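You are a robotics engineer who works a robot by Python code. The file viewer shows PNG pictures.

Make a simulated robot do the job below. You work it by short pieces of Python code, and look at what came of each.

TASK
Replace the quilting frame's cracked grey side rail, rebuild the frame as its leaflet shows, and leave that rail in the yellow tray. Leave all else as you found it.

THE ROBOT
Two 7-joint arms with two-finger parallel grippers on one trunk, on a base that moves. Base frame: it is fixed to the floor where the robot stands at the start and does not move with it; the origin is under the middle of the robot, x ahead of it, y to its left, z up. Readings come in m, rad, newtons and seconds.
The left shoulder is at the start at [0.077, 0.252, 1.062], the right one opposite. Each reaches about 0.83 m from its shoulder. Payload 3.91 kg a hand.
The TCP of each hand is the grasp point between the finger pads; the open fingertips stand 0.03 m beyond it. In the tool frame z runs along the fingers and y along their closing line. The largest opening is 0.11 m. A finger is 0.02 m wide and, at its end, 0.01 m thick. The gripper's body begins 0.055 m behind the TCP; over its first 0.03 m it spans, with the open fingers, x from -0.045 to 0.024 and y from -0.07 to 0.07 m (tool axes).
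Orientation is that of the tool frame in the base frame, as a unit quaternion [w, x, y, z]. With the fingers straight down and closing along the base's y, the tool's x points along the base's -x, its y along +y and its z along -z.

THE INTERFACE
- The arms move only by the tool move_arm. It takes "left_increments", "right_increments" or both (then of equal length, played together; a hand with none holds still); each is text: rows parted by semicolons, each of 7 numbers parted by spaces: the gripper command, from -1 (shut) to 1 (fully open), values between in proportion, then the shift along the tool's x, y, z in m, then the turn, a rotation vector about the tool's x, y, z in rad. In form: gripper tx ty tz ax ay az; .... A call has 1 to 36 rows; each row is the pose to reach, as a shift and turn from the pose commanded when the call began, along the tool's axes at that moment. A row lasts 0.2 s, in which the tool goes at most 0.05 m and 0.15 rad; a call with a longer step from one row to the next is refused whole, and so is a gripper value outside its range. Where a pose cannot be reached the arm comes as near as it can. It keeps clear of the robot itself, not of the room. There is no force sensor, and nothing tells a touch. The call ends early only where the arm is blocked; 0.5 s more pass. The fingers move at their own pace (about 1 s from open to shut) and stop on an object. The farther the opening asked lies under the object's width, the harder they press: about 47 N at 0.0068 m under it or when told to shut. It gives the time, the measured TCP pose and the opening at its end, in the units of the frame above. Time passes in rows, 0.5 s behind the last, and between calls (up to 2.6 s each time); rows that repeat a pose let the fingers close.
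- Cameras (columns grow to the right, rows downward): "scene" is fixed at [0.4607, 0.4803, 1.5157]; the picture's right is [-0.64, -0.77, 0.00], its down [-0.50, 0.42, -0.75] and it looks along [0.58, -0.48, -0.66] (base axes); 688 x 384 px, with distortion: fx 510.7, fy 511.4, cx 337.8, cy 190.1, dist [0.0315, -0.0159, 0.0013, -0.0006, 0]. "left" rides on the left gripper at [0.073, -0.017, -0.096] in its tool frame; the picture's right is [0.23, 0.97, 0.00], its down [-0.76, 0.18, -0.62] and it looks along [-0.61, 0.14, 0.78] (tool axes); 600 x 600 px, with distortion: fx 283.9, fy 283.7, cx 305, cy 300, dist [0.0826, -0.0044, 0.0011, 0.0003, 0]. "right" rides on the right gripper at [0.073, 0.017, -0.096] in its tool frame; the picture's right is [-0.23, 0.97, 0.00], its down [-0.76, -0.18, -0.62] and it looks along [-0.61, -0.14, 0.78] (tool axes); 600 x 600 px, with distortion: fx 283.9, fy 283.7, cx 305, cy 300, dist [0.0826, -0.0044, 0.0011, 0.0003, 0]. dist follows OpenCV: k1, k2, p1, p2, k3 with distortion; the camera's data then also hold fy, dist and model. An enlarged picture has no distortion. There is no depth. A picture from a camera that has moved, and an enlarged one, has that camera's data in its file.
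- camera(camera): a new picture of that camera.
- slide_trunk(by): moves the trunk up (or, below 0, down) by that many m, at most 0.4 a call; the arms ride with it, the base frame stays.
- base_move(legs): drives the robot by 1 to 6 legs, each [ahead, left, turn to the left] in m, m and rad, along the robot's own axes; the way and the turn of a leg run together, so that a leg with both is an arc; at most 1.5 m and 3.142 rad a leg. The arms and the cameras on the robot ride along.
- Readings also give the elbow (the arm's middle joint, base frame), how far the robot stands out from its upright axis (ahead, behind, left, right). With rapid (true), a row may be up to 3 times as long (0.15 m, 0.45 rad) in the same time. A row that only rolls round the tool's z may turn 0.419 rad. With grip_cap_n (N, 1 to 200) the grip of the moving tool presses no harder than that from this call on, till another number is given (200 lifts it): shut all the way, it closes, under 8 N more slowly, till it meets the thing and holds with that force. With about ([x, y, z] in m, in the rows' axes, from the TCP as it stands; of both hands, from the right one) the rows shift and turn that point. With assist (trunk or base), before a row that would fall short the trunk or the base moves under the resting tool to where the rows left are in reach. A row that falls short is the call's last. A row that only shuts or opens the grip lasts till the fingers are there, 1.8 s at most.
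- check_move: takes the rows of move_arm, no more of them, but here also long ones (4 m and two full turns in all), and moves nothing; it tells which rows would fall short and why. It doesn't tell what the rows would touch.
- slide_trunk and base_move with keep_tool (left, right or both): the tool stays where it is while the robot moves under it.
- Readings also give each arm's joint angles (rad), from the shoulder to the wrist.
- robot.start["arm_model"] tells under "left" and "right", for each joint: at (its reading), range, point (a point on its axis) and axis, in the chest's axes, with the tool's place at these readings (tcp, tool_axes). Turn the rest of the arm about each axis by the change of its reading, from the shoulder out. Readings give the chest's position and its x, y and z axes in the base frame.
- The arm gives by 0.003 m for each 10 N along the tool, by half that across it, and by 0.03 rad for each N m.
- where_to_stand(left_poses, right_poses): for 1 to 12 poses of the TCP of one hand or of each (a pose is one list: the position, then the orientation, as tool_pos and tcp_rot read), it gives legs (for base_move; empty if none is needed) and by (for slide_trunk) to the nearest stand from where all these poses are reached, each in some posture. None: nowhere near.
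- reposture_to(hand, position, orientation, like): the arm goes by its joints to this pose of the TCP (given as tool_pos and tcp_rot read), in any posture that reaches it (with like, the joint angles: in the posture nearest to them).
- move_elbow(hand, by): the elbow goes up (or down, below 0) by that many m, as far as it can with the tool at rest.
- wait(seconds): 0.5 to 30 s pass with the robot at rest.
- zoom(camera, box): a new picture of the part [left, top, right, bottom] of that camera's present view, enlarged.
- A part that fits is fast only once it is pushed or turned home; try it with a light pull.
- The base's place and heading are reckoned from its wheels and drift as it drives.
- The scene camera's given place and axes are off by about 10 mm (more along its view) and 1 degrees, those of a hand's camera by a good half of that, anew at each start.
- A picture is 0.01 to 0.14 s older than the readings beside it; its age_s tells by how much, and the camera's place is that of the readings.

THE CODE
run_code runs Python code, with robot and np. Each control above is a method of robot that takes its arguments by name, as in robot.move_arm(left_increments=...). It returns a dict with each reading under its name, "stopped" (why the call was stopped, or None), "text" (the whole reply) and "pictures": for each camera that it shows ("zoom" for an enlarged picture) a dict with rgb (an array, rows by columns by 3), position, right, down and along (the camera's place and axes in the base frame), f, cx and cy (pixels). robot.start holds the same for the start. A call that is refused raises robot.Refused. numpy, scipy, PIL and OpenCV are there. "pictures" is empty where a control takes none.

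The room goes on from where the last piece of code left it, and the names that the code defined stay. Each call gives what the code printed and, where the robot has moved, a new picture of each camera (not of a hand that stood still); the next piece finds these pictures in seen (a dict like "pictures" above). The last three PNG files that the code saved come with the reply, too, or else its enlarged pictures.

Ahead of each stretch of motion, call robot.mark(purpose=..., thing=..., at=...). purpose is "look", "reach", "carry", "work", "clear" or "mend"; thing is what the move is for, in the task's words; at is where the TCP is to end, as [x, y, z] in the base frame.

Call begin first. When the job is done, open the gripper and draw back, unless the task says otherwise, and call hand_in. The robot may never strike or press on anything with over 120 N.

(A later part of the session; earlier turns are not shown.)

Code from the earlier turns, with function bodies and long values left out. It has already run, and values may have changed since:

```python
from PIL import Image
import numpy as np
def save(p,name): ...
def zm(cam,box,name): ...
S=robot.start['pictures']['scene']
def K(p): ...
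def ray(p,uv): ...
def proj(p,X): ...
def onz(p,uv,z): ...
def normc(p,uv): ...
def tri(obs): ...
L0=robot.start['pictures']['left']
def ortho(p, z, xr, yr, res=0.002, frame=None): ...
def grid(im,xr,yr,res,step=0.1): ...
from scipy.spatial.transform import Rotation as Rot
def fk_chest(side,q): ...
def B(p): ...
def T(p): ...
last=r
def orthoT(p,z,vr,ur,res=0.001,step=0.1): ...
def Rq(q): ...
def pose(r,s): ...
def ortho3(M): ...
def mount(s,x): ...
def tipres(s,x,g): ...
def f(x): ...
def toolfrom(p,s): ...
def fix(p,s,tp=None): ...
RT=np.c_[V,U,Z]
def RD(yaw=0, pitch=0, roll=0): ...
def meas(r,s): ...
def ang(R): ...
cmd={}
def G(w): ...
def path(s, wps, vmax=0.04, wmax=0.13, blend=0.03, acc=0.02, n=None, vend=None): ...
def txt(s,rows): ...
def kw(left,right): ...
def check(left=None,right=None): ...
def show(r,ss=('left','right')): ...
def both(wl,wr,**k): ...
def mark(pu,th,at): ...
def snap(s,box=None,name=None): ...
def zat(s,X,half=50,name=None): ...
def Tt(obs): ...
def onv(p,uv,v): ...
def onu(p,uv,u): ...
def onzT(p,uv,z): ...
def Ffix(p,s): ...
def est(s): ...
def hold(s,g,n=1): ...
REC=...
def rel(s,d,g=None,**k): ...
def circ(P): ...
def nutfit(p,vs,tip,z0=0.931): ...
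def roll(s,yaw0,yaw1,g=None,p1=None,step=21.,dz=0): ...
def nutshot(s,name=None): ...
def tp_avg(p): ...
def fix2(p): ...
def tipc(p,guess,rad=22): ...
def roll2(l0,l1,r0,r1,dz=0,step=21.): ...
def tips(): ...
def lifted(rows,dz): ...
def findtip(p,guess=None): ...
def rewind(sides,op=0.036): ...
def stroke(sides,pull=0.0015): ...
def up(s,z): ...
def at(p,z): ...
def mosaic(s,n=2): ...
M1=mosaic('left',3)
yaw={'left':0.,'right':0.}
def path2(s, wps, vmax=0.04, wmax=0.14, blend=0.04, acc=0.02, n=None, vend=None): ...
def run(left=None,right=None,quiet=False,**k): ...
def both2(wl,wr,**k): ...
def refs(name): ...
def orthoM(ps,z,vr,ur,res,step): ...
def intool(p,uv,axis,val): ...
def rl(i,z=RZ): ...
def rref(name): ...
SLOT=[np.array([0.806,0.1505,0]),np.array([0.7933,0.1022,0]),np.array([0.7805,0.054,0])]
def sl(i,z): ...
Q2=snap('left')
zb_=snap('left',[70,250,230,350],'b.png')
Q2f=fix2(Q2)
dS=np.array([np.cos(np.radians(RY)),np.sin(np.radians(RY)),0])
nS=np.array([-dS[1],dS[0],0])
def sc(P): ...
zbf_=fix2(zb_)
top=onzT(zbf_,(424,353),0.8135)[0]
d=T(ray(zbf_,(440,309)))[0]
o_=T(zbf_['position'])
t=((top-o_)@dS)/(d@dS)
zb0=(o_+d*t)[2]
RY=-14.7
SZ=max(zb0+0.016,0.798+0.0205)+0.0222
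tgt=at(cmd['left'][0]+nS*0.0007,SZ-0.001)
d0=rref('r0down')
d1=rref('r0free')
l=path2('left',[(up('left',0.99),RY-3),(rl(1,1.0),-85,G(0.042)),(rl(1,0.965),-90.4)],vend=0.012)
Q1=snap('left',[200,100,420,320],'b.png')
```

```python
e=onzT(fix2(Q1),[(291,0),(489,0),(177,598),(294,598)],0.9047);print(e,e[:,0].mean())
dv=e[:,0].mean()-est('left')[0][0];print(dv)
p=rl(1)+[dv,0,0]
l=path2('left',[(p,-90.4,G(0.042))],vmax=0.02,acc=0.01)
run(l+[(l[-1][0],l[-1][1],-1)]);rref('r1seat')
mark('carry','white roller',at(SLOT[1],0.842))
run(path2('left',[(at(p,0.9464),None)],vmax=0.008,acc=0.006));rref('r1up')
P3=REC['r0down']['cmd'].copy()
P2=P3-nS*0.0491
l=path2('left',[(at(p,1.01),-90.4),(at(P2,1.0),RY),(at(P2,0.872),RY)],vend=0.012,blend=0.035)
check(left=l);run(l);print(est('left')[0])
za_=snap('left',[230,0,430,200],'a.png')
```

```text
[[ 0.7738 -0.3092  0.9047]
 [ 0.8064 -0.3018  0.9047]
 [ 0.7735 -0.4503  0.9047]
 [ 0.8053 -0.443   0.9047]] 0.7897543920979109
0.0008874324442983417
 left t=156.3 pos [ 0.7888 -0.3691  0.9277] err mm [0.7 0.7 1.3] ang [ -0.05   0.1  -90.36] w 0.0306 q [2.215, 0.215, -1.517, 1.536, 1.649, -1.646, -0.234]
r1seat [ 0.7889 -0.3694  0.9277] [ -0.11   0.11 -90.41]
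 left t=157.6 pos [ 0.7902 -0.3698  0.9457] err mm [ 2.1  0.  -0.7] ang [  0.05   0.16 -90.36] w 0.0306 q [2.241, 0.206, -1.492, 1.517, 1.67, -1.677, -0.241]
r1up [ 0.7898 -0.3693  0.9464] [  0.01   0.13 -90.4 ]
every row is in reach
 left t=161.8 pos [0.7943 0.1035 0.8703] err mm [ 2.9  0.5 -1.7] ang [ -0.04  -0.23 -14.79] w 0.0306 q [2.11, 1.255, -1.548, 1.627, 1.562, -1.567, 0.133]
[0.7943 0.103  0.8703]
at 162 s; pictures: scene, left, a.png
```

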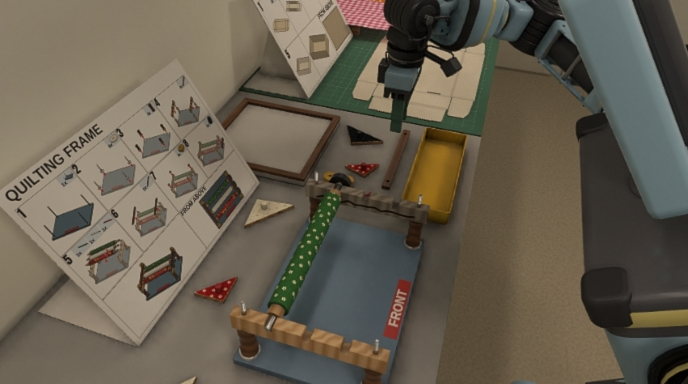

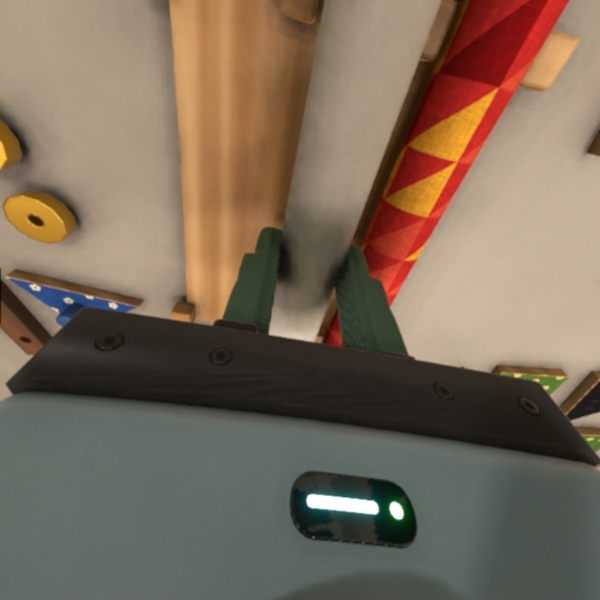

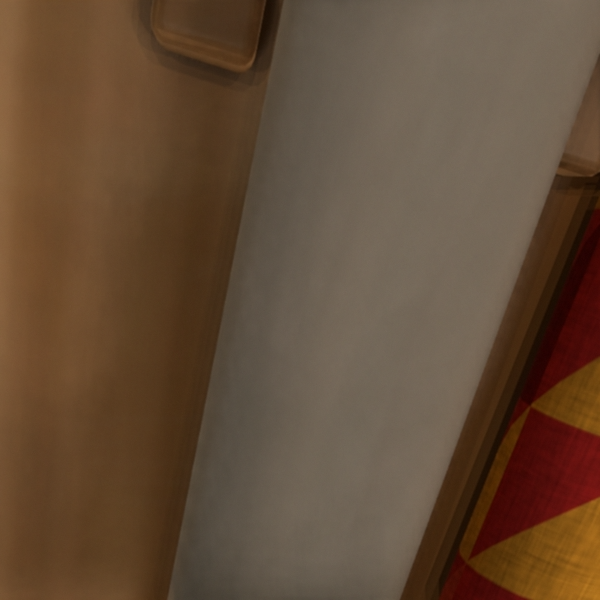

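```python
tgt=at(P2-nS*0.0005,0.8428)
run(path2('left',[(at(tgt,0.85),RY),(tgt,RY)],vmax=0.012,acc=0.008,vend=0.003));d0=rref('r1down')
mark('clear','white roller',at(cmd['left'][0],1.0))
run(hold('left',G(0.039)));d1=rref('r1free')
Image.fromarray(np.hstack([d0['full']['rgb'],d1['full']['rgb']])).save('a.png')
mark('reach','green roller',rl(2))
l=path2('left',[(up('left',0.99),RY-3),(rl(2,1.0),-85,G(0.042)),(rl(2,0.965),-90.4)],vend=0.012)
check(left=l);run(l)
Q1=snap('left',[200,100,420,320],'b.png');print(est('left')[0])
```

```text
left t=163.3 pos [0.794  0.1023 0.8425] err mm [ 2.7 -0.1 -0.3] ang [ -0.02  -0.11 -14.79] w 0.0306 q [2.086, 1.251, -1.604, 1.625, 1.55, -1.492, 0.134]
r1down [0.7934 0.102  0.8426] [ -0.03  -0.08 -14.76]
 left t=163.8 pos [0.7941 0.1017 0.8416] err mm [ 2.8 -0.8 -1.2] ang [ -0.02  -0.11 -14.79] w 0.0387 q [2.084, 1.25, -1.604, 1.623, 1.55, -1.491, 0.134]
r1free [0.7934 0.1017 0.8423] [ -0.01  -0.04 -14.84]
every row is in reach
 left t=168.2 pos [ 0.8434 -0.3695  0.9643] err mm [ 1.7  0.3 -1.1] ang [  0.11  -0.2  -90.62] w 0.0421 q [2.265, 0.133, -1.482, 1.251, 1.66, -1.709, -0.433]
[ 0.8435 -0.3695  0.9642]
at 168 s; pictures: scene, left, a.png, b.png
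```

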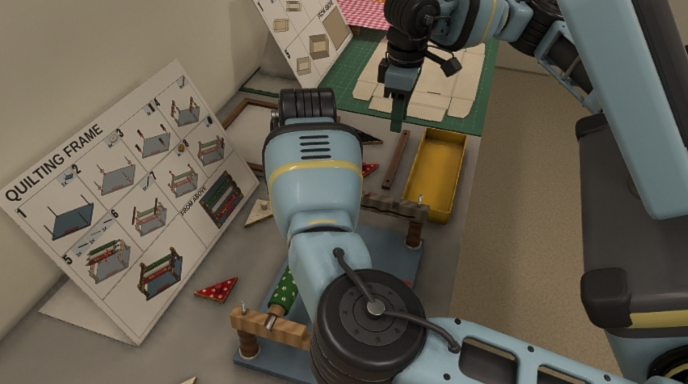

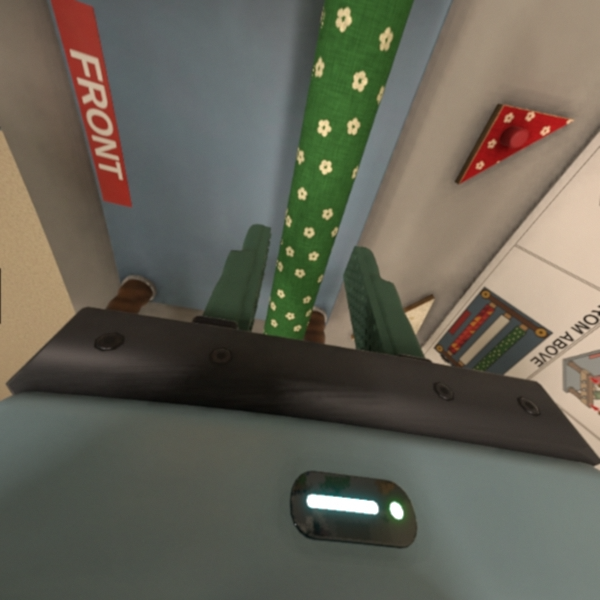

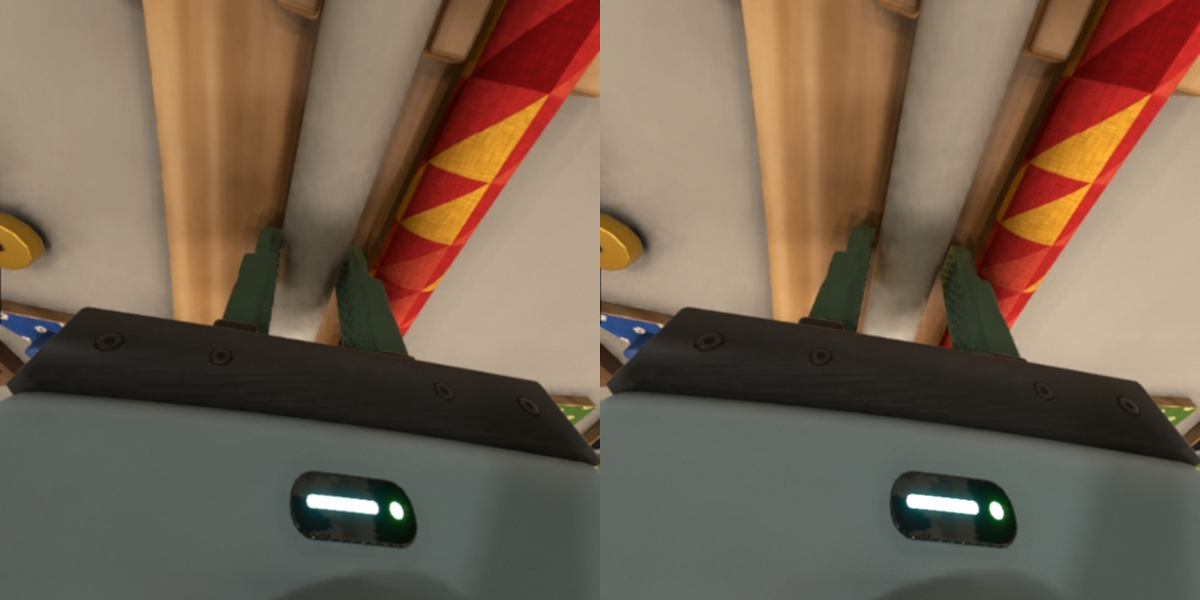

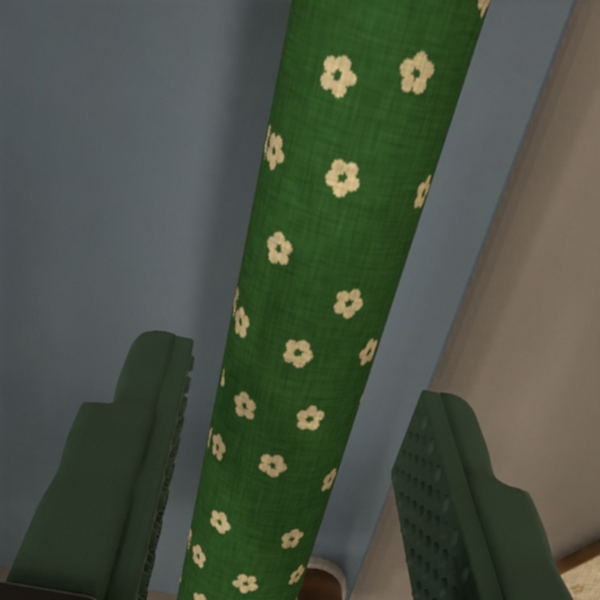

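```python
e=onzT(fix2(Q1),[(290,0),(490,0),(179,598),(297,598)],0.9047);print(e,e[:,0].mean())
dv=e[:,0].mean()-est('left')[0][0];print(dv)
p=rl(2)+[dv,0,0]
l=path2('left',[(p,-90.4,G(0.042))],vmax=0.02,acc=0.01)
run(l+[(l[-1][0],l[-1][1],-1)]);rref('r2seat')
mark('carry','green roller',at(SLOT[2],0.842))
run(path2('left',[(at(p,0.9464),None)],vmax=0.008,acc=0.006));rref('r2up')
P1=REC['r1down']['cmd']-nS*0.0488-dS*0.024
l=path2('left',[(at(p,1.01),-90.4),(at(P1,1.0),RY),(at(P1,0.872),RY)],vend=0.012,blend=0.035)
check(left=l);run(l);print(est('left')[0])
za_=snap('left',[230,0,430,200],'a.png')
```

```text
[[ 0.8284 -0.3104  0.9047]
 [ 0.861  -0.303   0.9047]
 [ 0.8288 -0.4504  0.9047]
 [ 0.8606 -0.4432  0.9047]] 0.8446890014149393
0.0011775527335726732
 left t=169.9 pos [ 0.846  -0.3693  0.9267] err mm [3.1 0.5 0.3] ang [  0.05  -0.1  -90.62] w 0.0303 q [2.204, 0.141, -1.52, 1.271, 1.621, -1.648, -0.429]
r2seat [ 0.8452 -0.369   0.927 ] [  0.11  -0.08 -90.63]
 left t=171.0 pos [ 0.8449 -0.369   0.9481] err mm [2.1 0.8 1.7] ang [  0.05  -0.1  -90.46] w 0.0303 q [2.231, 0.138, -1.497, 1.258, 1.637, -1.681, -0.435]
r2up [ 0.8452 -0.3683  0.947 ] [  0.1   -0.04 -90.52]
every row is in reach
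 left t=175.1 pos [0.7575 0.0632 0.871 ] err mm [ 2.   1.6 -1. ] ang [ -0.15  -0.21 -14.9 ] w 0.0303 q [2.128, 1.314, -1.569, 1.848, 1.571, -1.562, 0.291]
[0.7571 0.0633 0.8704]
at 175 s; pictures: scene, left, a.png
```

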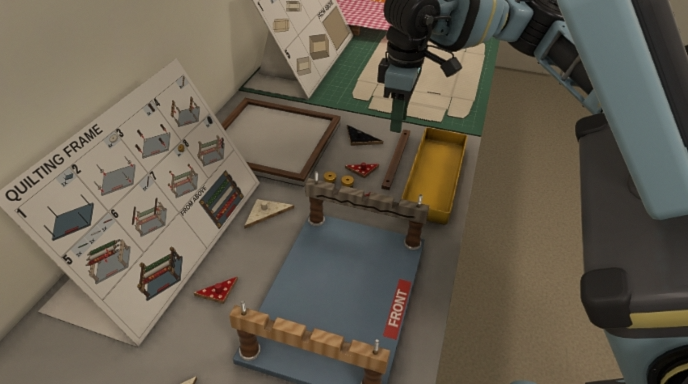

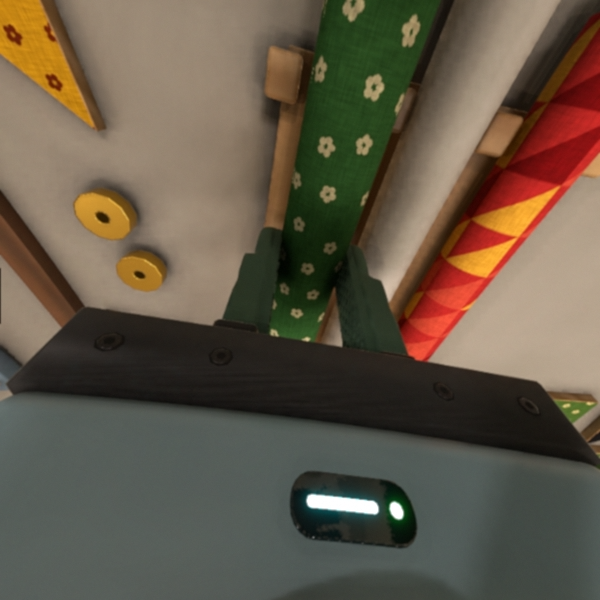

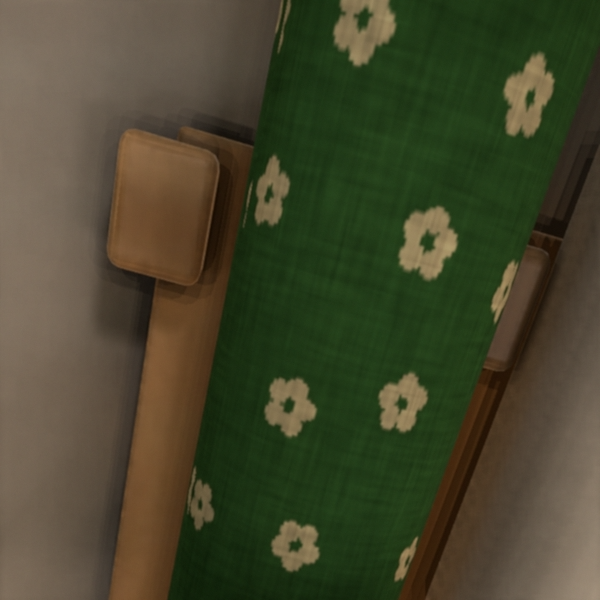

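```python
s_=sc(onzT(fix2(za_),[(163,207)],0.8135))[0];print(s_)
tgt=at(P1+nS*np.clip(s_[1]+0.0245,-0.002,0.002),0.8428)
run(path2('left',[(at(tgt,0.85),RY),(tgt,RY)],vmax=0.012,acc=0.008,vend=0.003));d0=rref('r2down')
mark('clear','green roller',at(cmd['left'][0],1.0))
run(hold('left',G(0.039)));d1=rref('r2free')
Image.fromarray(np.hstack([d0['full']['rgb'],d1['full']['rgb']])).save('a.png')
def quat(R):
    q=Rot.from_matrix(RT@R).as_quat();return [float(q[3]),float(q[0]),float(q[1]),float(q[2])]
def P7(p,R): return [float(x) for x in B(p)]+quat(R)
for R in (RD(-90),RD(90)):
    print(robot.where_to_stand(left_poses=[P7([1.13,0.1,0.84],R),P7([1.13,0.1,0.92],R)])['text'])
check(left=[(np.array([0.8,0.06,1.0]),RD(-15),0),(np.array([1.13,0.1,0.84]),RD(-90),0)])
print(onzT(fix(L0,'left'),[(604,428),(611,421)],0.82))
```

```text
[-0.064  -0.0272]
 left t=176.5 pos [0.7568 0.061  0.8416] err mm [ 1.7  1.4 -1.2] ang [ -0.15  -0.21 -14.9 ] w 0.0303 q [2.072, 1.309, -1.585, 1.848, 1.538, -1.499, 0.298]
r2down [0.7575 0.0605 0.843 ] [ -0.25  -0.21 -14.91]
 left t=177.1 pos [0.7567 0.0611 0.8419] err mm [ 1.7  1.5 -0.9] ang [ -0.25  -0.07 -14.56] w 0.0386 q [2.07, 1.309, -1.585, 1.848, 1.536, -1.497, 0.304]
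r2free [0.7562 0.0608 0.8419] [ -0.22  -0.12 -14.59]
legs: [[0.225, 0.075, 0.0], [0.0, 0.0, -0.262]]
by: 0.0
legs: [[0.225, 0.075, 0.0], [0.0, 0.0, -0.262]]
by: 0.0
left hand would fall short: row 2 (row 2: the arm is stretched; short by 0.179 m and 0.628 rad; no clear posture reaches the last pose from here; it does with the base 0.2 m ahead and 0.0 to the left and the trunk moved by -0.15; with assist the robot looks for a place from which the rows are in reach)
[[1.1481 0.2622 0.82  ]
 [1.1226 0.2684 0.82  ]]
at 177 s; pictures: scene, left, a.png
```

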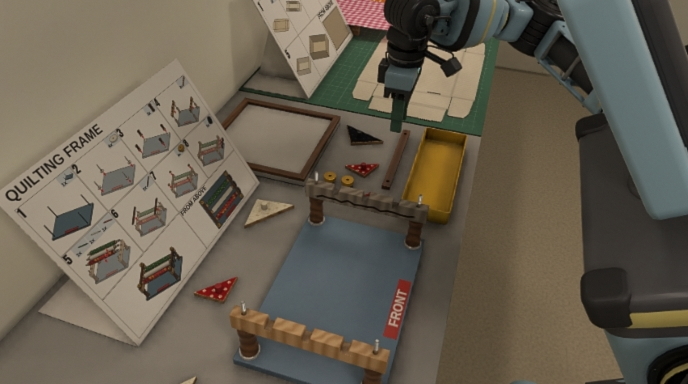

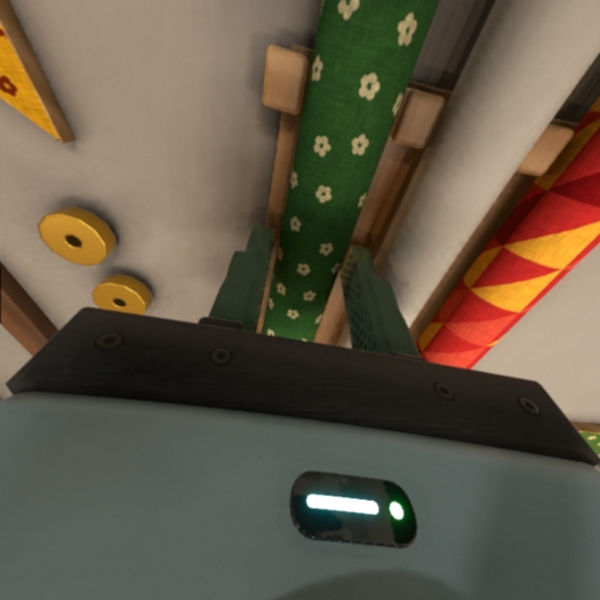

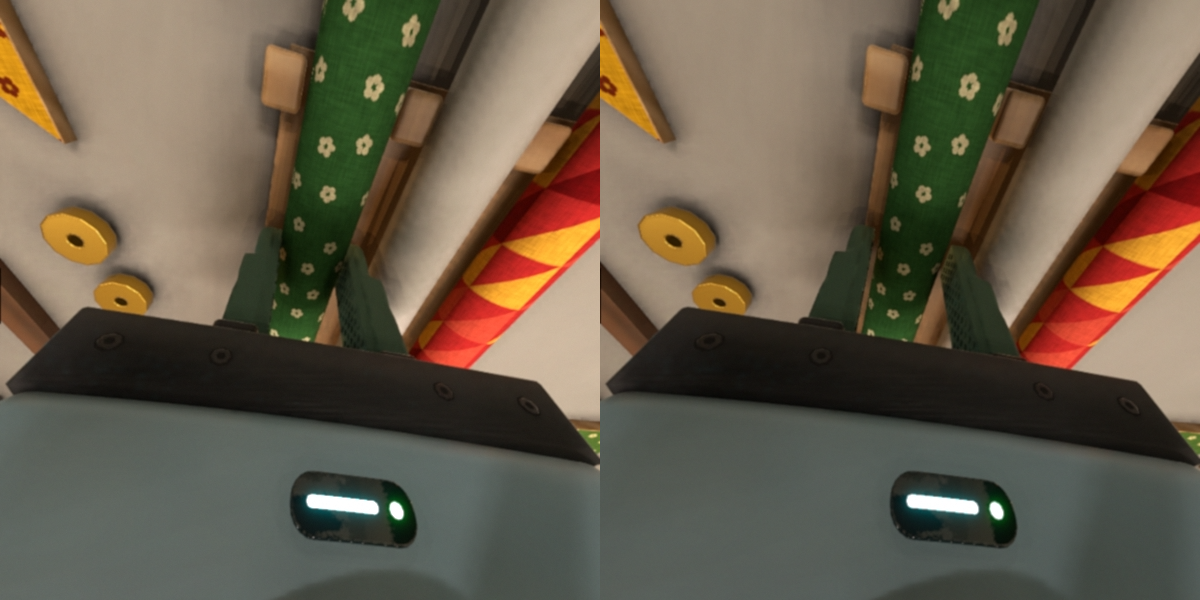

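```python
OR=np.array([0.7887,-0.5153,0.921])
mark('reach','cracked grey side rail',OR)
WL=np.array([0.88,0.04,1.03])
l,r_=both2([(up('left',0.93),RY),(WL,-15,G(0.05))],[(at(OR,0.995),-0.4,G(0.036)),(at(OR,0.962),-0.4)],vend=0.012)
check(l,r_);run(l,r_)
K3=snap('right',[210,130,410,330],'a.png');print(est('right')[0])
M3=mosaic('left',3)
Image.fromarray(orthoM(M3,0.815,(0.8,1.35),(-0.2,0.55),0.00075,0.05)).save('b.png')
```

```text
every row is in reach
 left t=179.6 pos [0.8829 0.0414 1.0308] err mm [2.9 1.4 0.8] ang [ -0.47  -0.04 -14.9 ] w 0.0496 q [2.393, 0.853, -1.501, 1.169, 1.634, -1.88, 0.091]
 right t=179.6 pos [ 0.791  -0.5156  0.962 ] err mm [ 2.3 -0.3  0. ] ang [-0.08  0.14 -0.66] w 0.0356 q [2.309, 0.583, -1.534, 1.733, -1.4, 1.681, -1.986]
[ 0.7906 -0.5148  0.963 ]
at 180 s; pictures: scene, right, left, a.png, b.png
```

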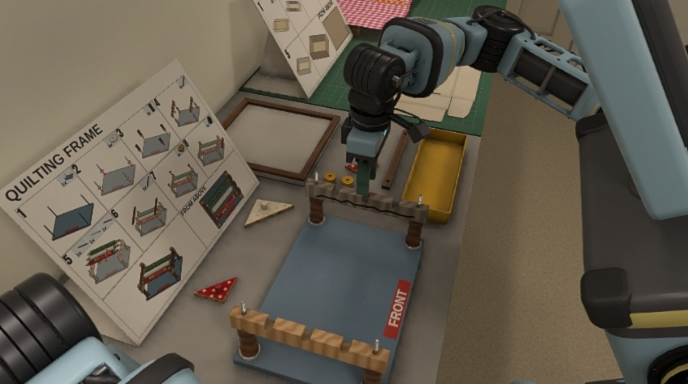

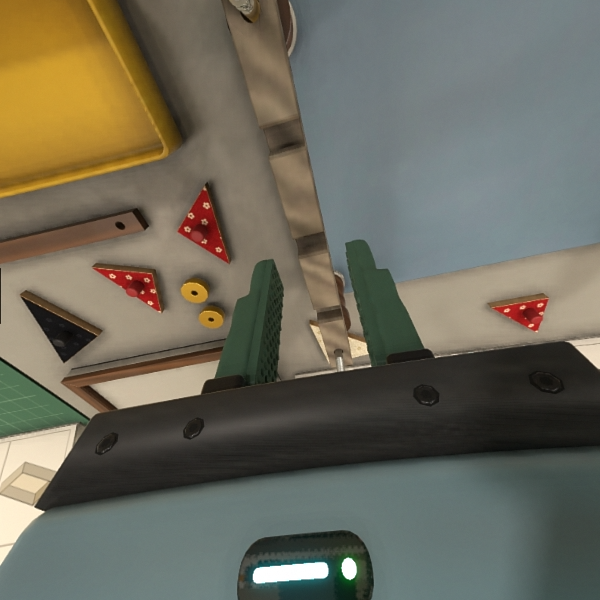

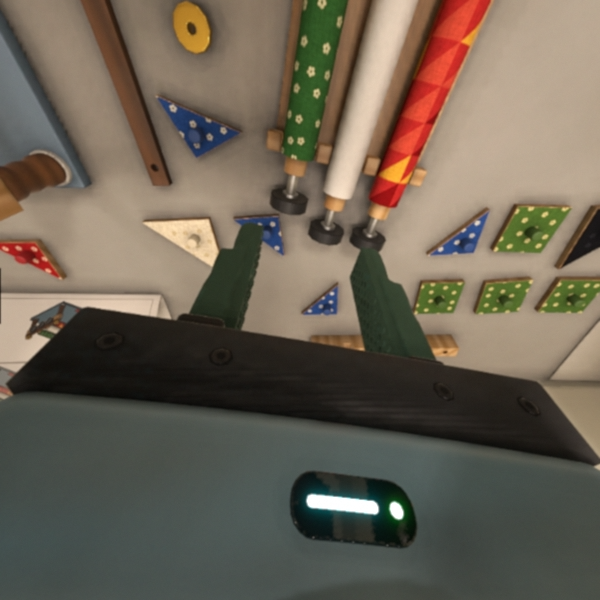

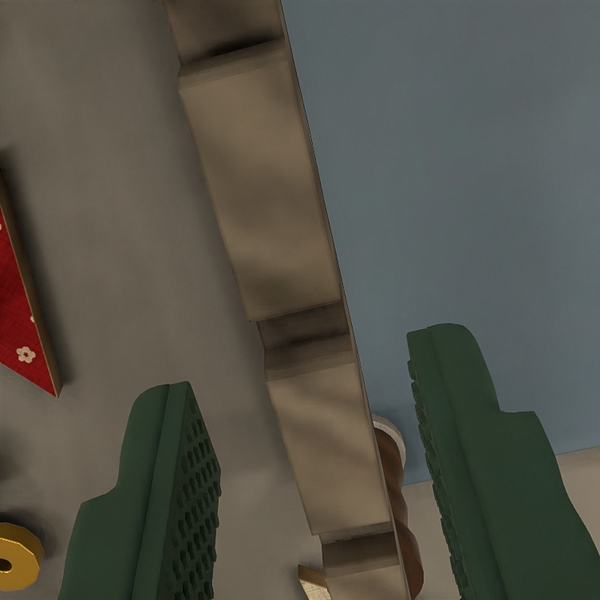

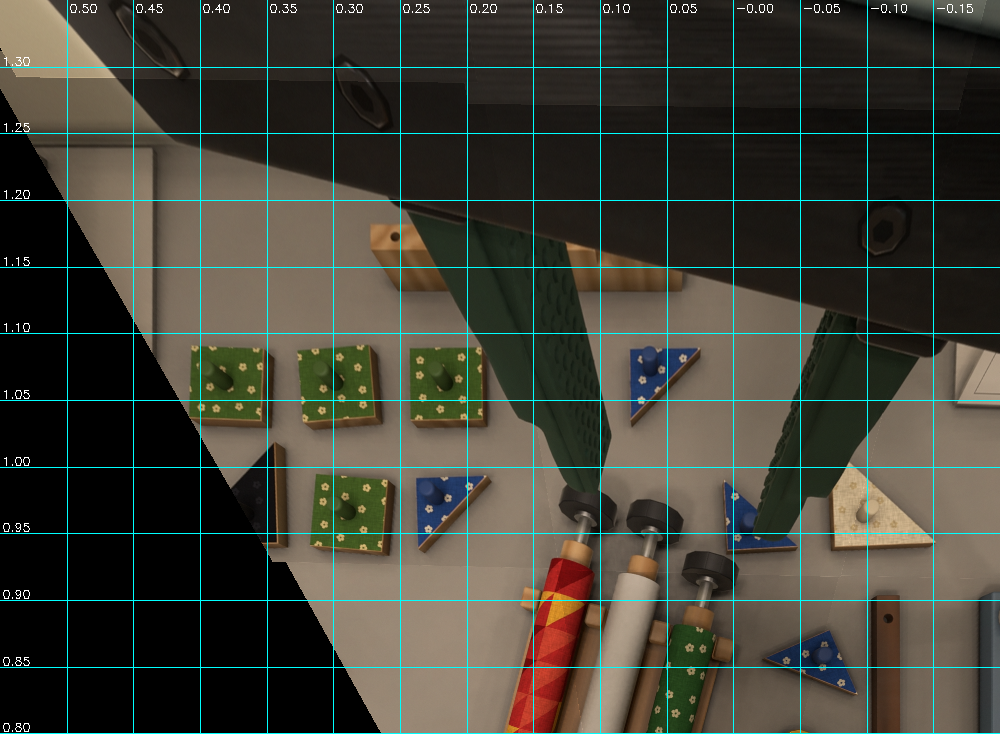

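```python
e=onzT(fix2(K3),[(180,92),(290,57),(246,320),(340,299),(270,380),(356,362)],0.9097);print(e)
du=e[:,1].mean()-est('right')[0][1];print(du)
OR=np.array([0.7877,-0.5153+du,0.9205])
l=path2('right',[(OR,-0.3,G(0.034))],vmax=0.02,acc=0.01)
run(right=l+[(l[-1][0],l[-1][1],-1)])
S_before=robot.zoom(camera='scene',box=[295,160,440,240])['pictures']['zoom']
mark('carry','cracked grey side rail',[0.687,-0.752,0.843])
run(right=path2('right',[(OR+[0,0,0.008],None)],vmax=0.004,acc=0.004))
save(robot.zoom(camera='scene',box=[295,160,440,240])['pictures']['zoom'],'a.png')
```

```text
[[ 0.7429 -0.5237  0.9097]
 [ 0.7424 -0.5056  0.9097]
 [ 0.7833 -0.5244  0.9097]
 [ 0.7835 -0.5065  0.9097]
 [ 0.7968 -0.5233  0.9097]
 [ 0.797  -0.5062  0.9097]]
-0.00014609435462109577
 right t=181.1 pos [ 0.7889 -0.5137  0.9218] err mm [1.2 1.7 1.3] ang [-0.08  0.14 -0.18] w 0.0174 q [2.243, 0.597, -1.562, 1.77, -1.466, 1.623, -1.979]
 right t=182.1 pos [ 0.7879 -0.5156  0.9293] err mm [ 0.2 -0.1  0.8] ang [-0.08  0.14 -0.18] w 0.0173 q [2.253, 0.597, -1.553, 1.768, -1.454, 1.637, -1.979]
at 182 s; pictures: scene, right, a.png
```

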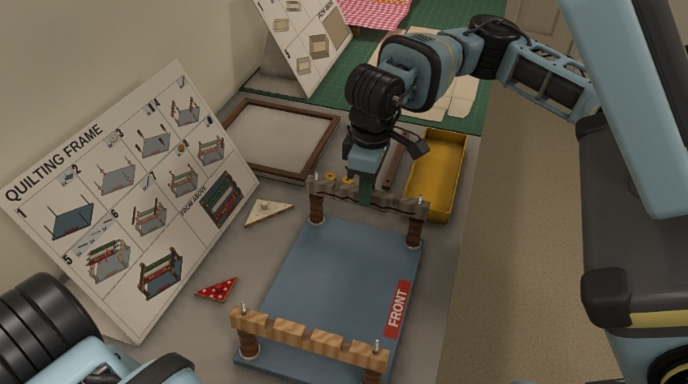

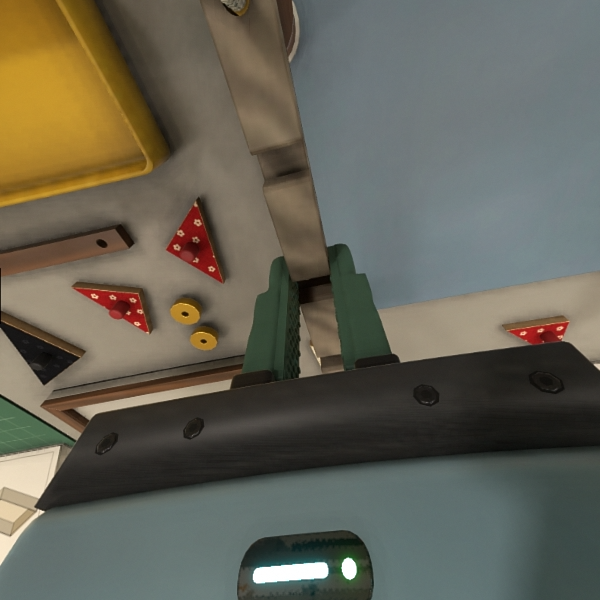

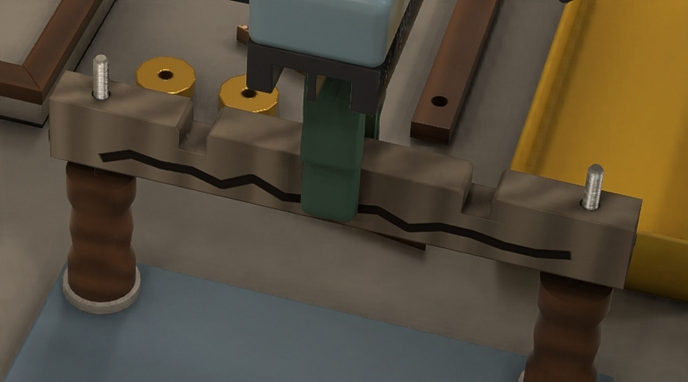

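```python
run(right=path2('right',[(OR+[0,0,0.064],None)],vmax=0.01,acc=0.006))
REC['oldup']=robot.zoom(camera='scene',box=[295,150,440,240])['pictures']['zoom'];save(REC['oldup'],'a.png')
if abs(meas(last,'right')[0][2]-cmd['right'][0][2])<0.0025:
    TR=np.array([0.688,-0.752,0.843])
    r_=path2('right',[(up('right',1.005),-3),(at(TR,0.99),-85),(at(TR,0.89),-90)],vend=0.015)
    check(right=r_);run(right=r_)
    save(robot.zoom(camera='scene',box=[370,100,490,240])['pictures']['zoom'],'b.png')
```

```text
right t=184.0 pos [ 0.7875 -0.5153  0.986 ] err mm [-0.2  0.1  1.5] ang [-0.08  0.14 -0.18] w 0.0173 q [2.34, 0.581, -1.51, 1.724, -1.367, 1.717, -1.991]
every row is in reach
 right t=187.4 pos [ 0.6873 -0.7504  0.8905] err mm [-0.7  1.6  0.5] ang [  0.05  -0.1  -90.  ] w 0.0173 q [2.244, 1.367, -1.641, 2.136, -1.531, 1.592, -0.82]
at 187 s; pictures: scene, right, a.png, b.png
```

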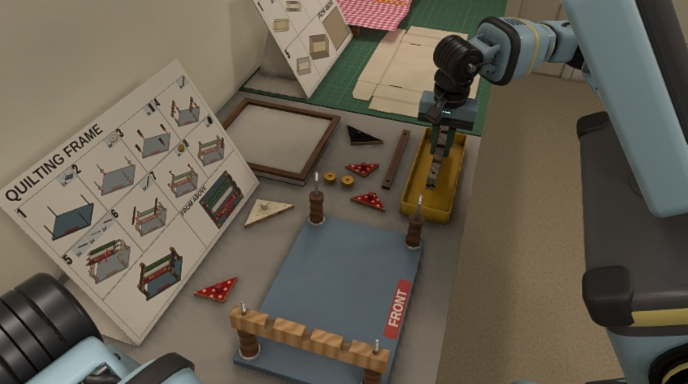

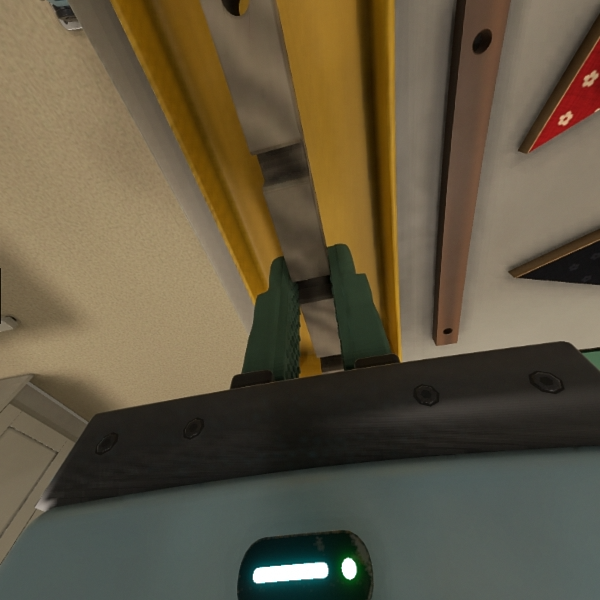

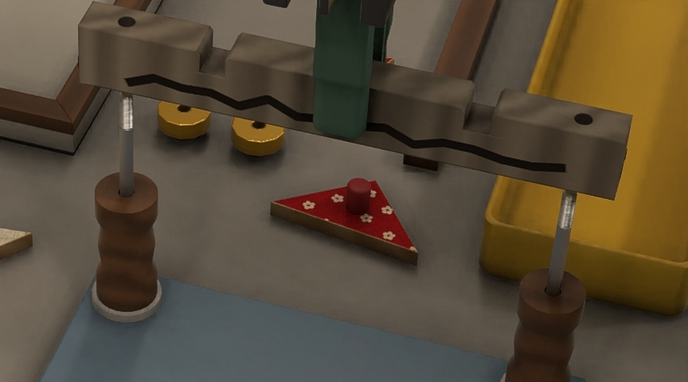

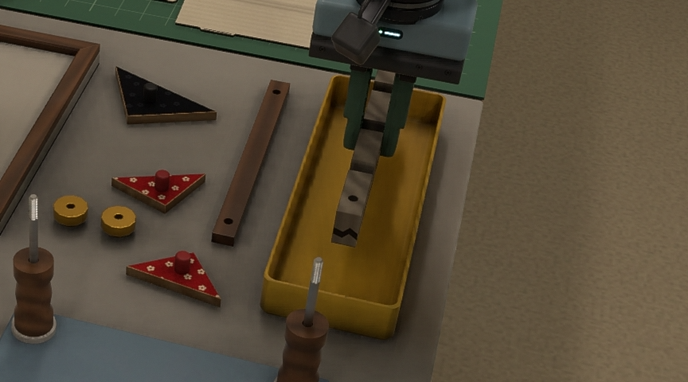

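```python
run(right=path2('right',[(at(TR,0.852),None),(at(TR,0.8425),None)],vmax=0.015,acc=0.01,vend=0.003));print(est('right')[0])
t0=snap('right',[210,130,410,330],'a.png')
```

```text
right t=189.1 pos [ 0.6882 -0.7516  0.8436] err mm [0.2 0.4 1.1] ang [  0.15   0.21 -89.95] w 0.0173 q [2.143, 1.367, -1.682, 2.129, -1.621, 1.48, -0.826]
[ 0.6879 -0.7515  0.8443]
at 189 s; pictures: scene, right, a.png
```

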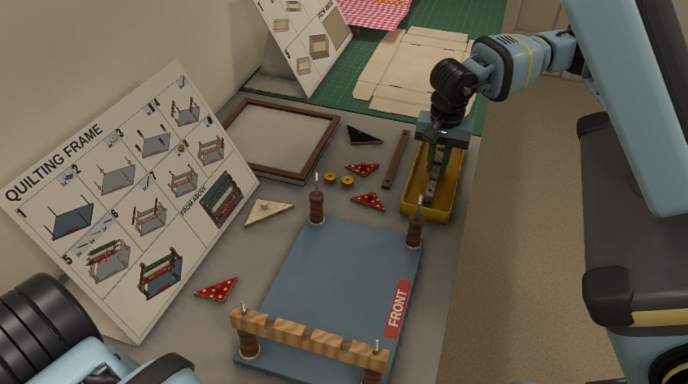

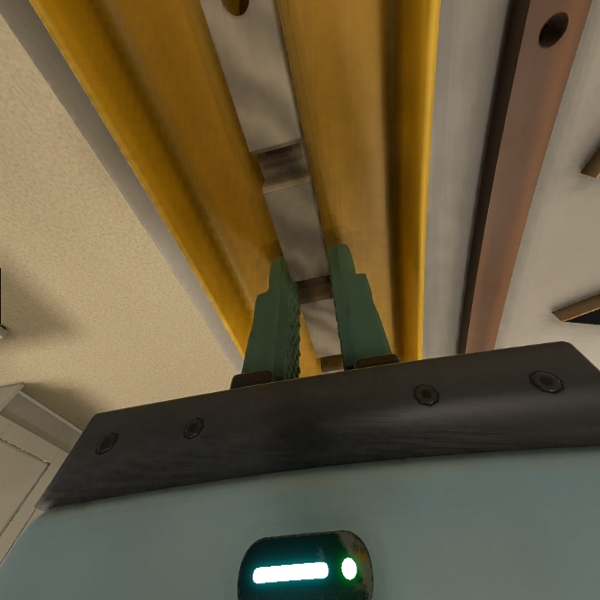

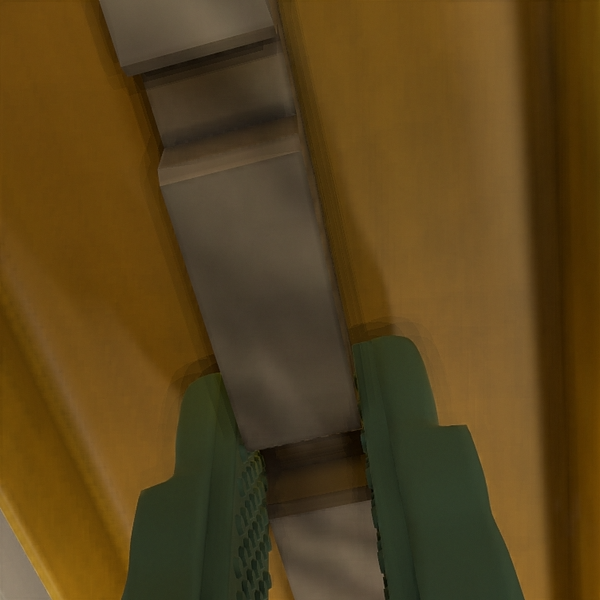

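```python
mark('clear','cracked grey side rail',[0.72,-0.70,1.04])
run(right=hold('right',G(0.04)));t1=snap('right',[210,130,410,330])
run(right=path2('right',[(up('right',0.93),-90),([0.72,-0.70,1.04],-20),([0.72,-0.70,1.04],0)]))
Image.fromarray(np.hstack([t0['rgb'],t1['rgb']])).save('a.png')
print(last['text'])
print('chest',T(last['chest position']))
Sx=seen['scene'] if 'scene' in seen else S
print(onu(S,[(580,290),(600,325),(640,345)],-0.25),onu(S,[(577,135)],-0.48))
REC['pre_drive']=dict(l=mosaic('left',3),r=mosaic('right',3),sc=robot.zoom(camera='scene',box=[220,150,450,384])['pictures']['zoom'])
```

```text
right t=189.6 pos [ 0.6873 -0.7511  0.8425] err mm [-0.7  0.9  0. ] ang [ -0.01   0.26 -89.95] w 0.0403 q [2.14, 1.367, -1.682, 2.129, -1.623, 1.478, -0.826]
 right t=193.0 pos [ 0.7193 -0.6988  1.0417] err mm [-0.7  1.2  1.7] ang [ 0.03  0.11 -0.18] w 0.0403 q [2.471, 1.098, -1.457, 1.932, -1.265, 1.897, -2.262]
t: 193.0
left_tool_pos: [0.7097, 0.5267, 1.0306]
left_tcp_rot: [0.002, -0.164, 0.986, -0.004]
left_width: 0.0496
left_joint angles: [2.402, 0.855, -1.52, 1.171, 1.644, -1.869, 0.091]
left_elbow: [0.4319, 0.4272, 1.1278]
right_tool_pos: [0.9868, -0.1788, 1.0417]
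right_tcp_rot: [-0.001, -0.29, 0.957, 0.0]
right_width: 0.0403
right_joint angles: [2.471, 1.098, -1.457, 1.932, -1.265, 1.897, -2.262]
right_elbow: [0.9295, -0.4624, 1.1244]
right joints allow a turn about the tool's z of: [5.236, -0.698]
trunk travel left (down, up): [-0.325, 0.189]
robot x, y, heading: [0.4311, -0.1511, 0.574]
stands out: [0.643, 0.311, 0.548, 0.605]
chest position: [0.4849, -0.1131, 1.074]
chest axes: [[0.7103, 0.4591, -0.5336], [-0.5429, 0.8398, 0.0], [0.4481, 0.2896, 0.8458]]
chest [ 0.3394 -0.3643  1.074 ]
[[ 0.5012 -0.25    1.0864]
 [ 0.4671 -0.25    1.0384]
 [ 0.4212 -0.25    1.0204]] [[ 0.5025 -0.48    1.127 ]]
at 193 s; pictures: scene, right, a.png
```

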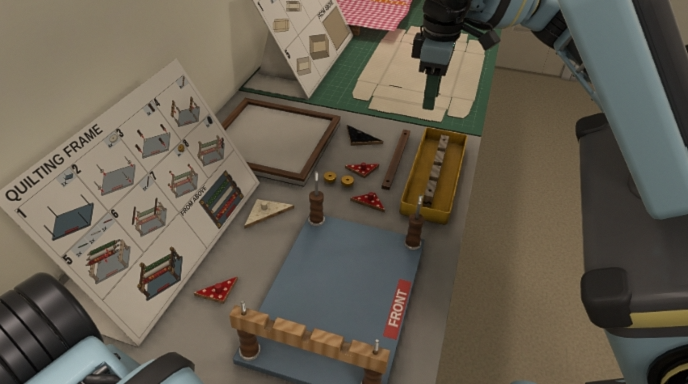

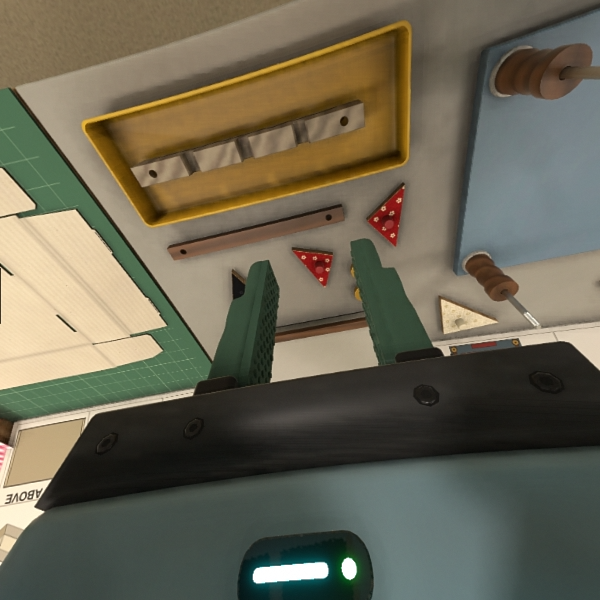

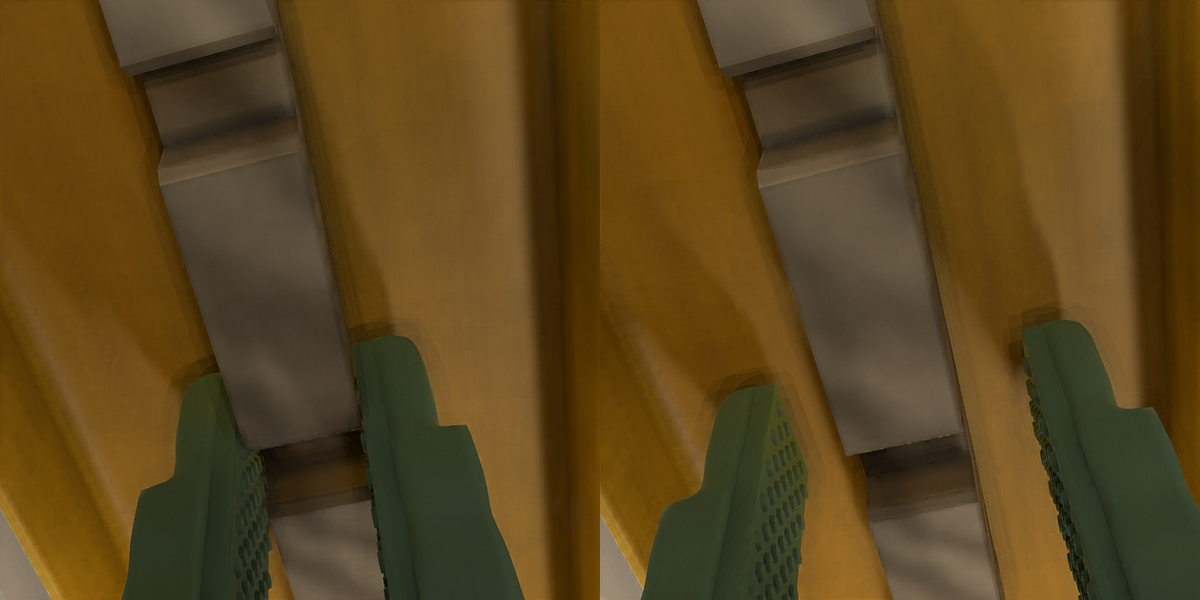

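```python
def drive(dv,du,dh=0.0):
    global last
    before={s:est(s) for s in cmd}
    ax=np.array(last['chest axes'])[1];h=np.arctan2(-ax[0],ax[1])
    d=B([dv,du,0])[:2];a=-(h+dh/2);d=np.array([[np.cos(a),-np.sin(a)],[np.sin(a),np.cos(a)]])@d
    r=robot.base_move(legs=[[float(d[0]),float(d[1]),float(dh)]]);last=r;print(r['text'])
    ax=np.array(last['chest axes'])[1];dH=np.arctan2(-ax[0],ax[1])-h;print('heading change',np.degrees(dH))
    for s in cmd:
        e=est(s);Rz=Rot.from_euler('z',dH).as_matrix()
        cmd[s]=(e[0]+Rz@(cmd[s][0]-before[s][0]),Rz@cmd[s][1]);yaw[s]+=np.degrees(dH);print(s,e[0],e[0]-before[s][0],ang(e[1]).round(2),yaw[s])
    return r
HOME=dict(chest=np.array(last['chest position']),ax=np.array(last['chest axes']),l=est('left'),r=est('right'))
mark('reach','new side rail',[1.083,0.26,1.03])
r=drive(0.20,0.22)
M4=mosaic('left',3)
Image.fromarray(orthoM(M4,0.828,(0.95,1.35),(-0.1,0.55),0.0005,0.05)).save('b.png')
```

```text
t: 195.9
left_tool_pos: [0.7513, 0.8132, 1.0293]
left_tcp_rot: [0.001, -0.167, 0.986, -0.001]
left_width: 0.0496
left_joint angles: [2.402, 0.855, -1.52, 1.173, 1.641, -1.869, 0.091]
left_elbow: [0.4731, 0.7131, 1.1271]
right_tool_pos: [1.033, 0.1081, 1.0414]
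right_tcp_rot: [-0.001, -0.291, 0.957, 0.0]
right_width: 0.0403
right_joint angles: [2.471, 1.1, -1.457, 1.932, -1.265, 1.899, -2.26]
right_elbow: [0.9768, -0.1751, 1.1238]
trunk travel left (down, up): [-0.325, 0.189]
robot x, y, heading: [0.4805, 0.1406, 0.578]
stands out: [0.643, 0.311, 0.549, 0.605]
chest position: [0.5297, 0.171, 1.0736]
chest axes: [[0.7086, 0.4616, -0.5338], [-0.546, 0.8378, -0.0003], [0.447, 0.2917, 0.8456]]
heading change 0.21137182779296185
left [1.0778 0.2551 1.0296] [ 0.1956  0.2143 -0.0009] [ -0.19  -0.05 -14.68] -14.788628172207039
right [ 0.918  -0.4865  1.0417] [ 0.1986  0.2126 -0.0011] [ 0.03  0.16 -0.03] 0.21137182779296185
at 196 s; pictures: scene, right, left, b.png
```

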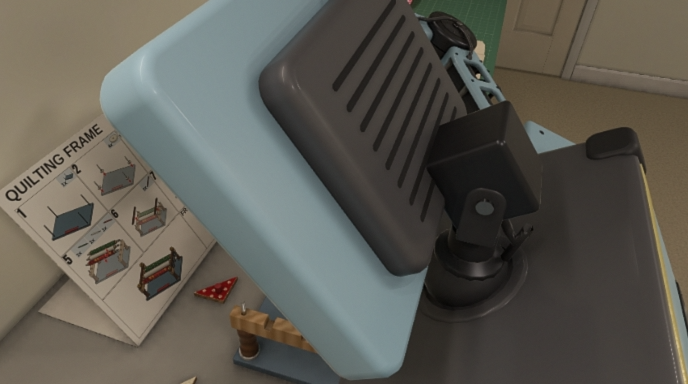

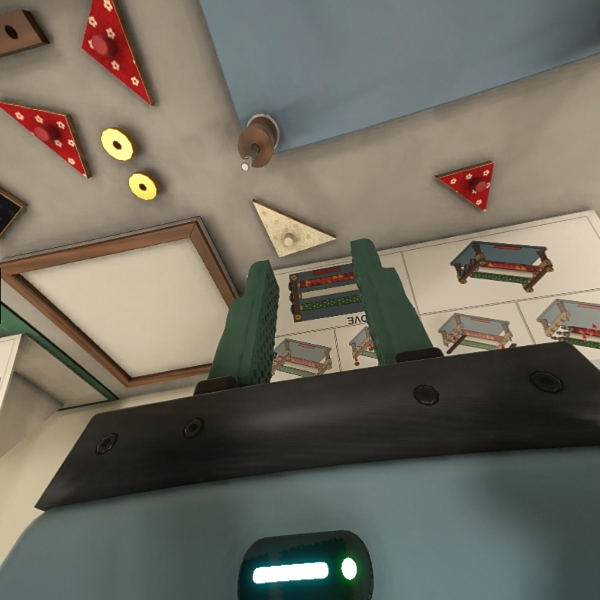

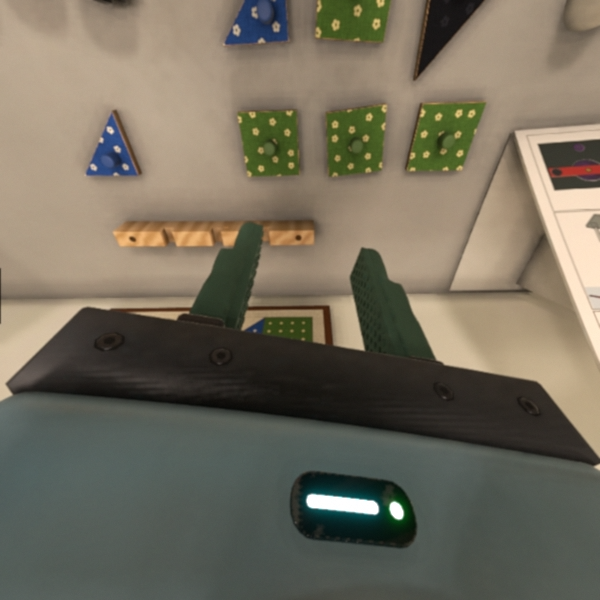

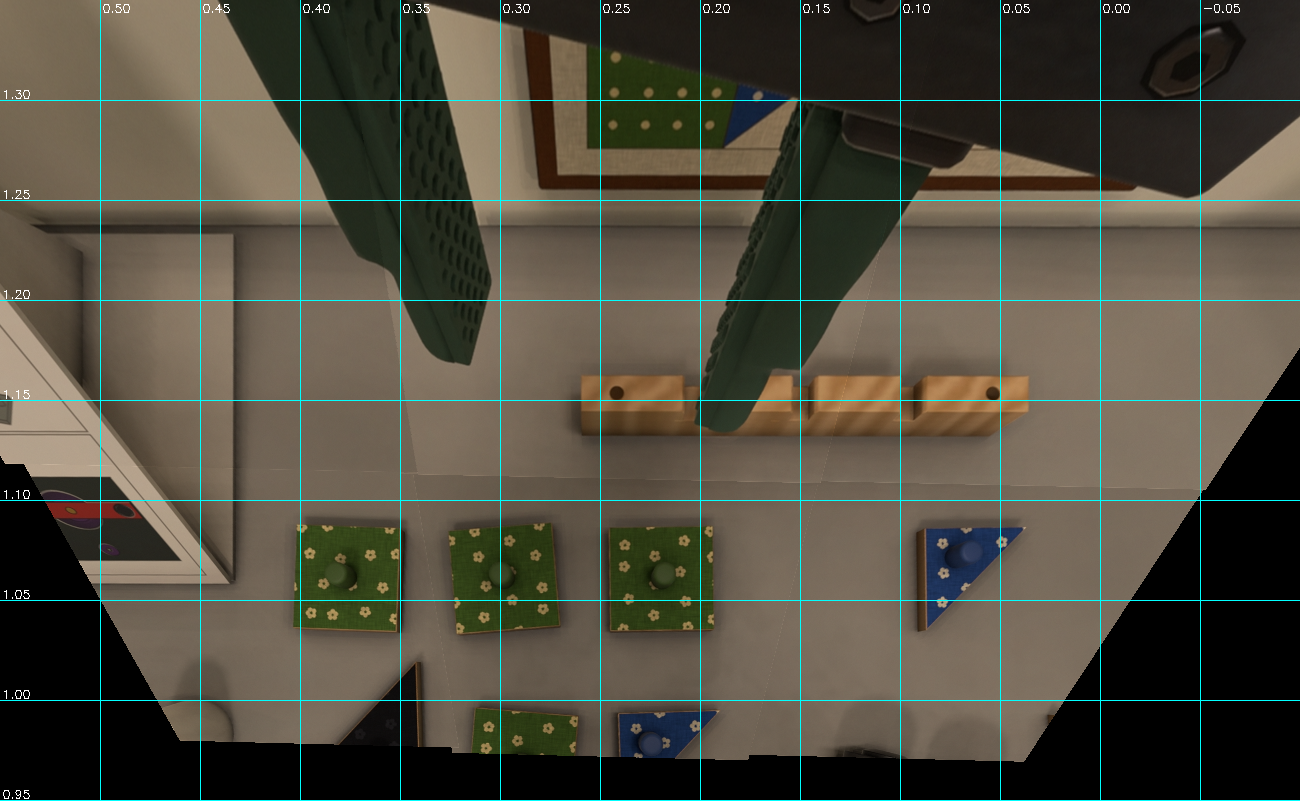

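```python
NRl=np.array([1.1533,0.1748,0.838])-np.array([0.0022,0.001,0])
l=path2('left',[([1.11,0.20,0.97],-88,G(0.04)),(at(NRl,0.93),-90),(at(NRl,0.882),-90)],vend=0.012,blend=0.03)
mark('reach','new side rail',NRl)
c=check(left=l)
if 'every row' in c['text']:
    run(l);print(est('left')[0]);N1=snap('left');N1z=snap('left',[230,20,410,200],'a.png')
```

```text
every row is in reach
 left t=199.6 pos [1.1532 0.1759 0.8841] err mm [2.1 2.1 2.1] ang [  0.21  -0.15 -89.69] w 0.0403 q [2.128, 0.579, -1.525, 0.916, 1.543, -1.6, -1.216]
[1.1527 0.1756 0.8831]
at 200 s; pictures: scene, left, a.png
```

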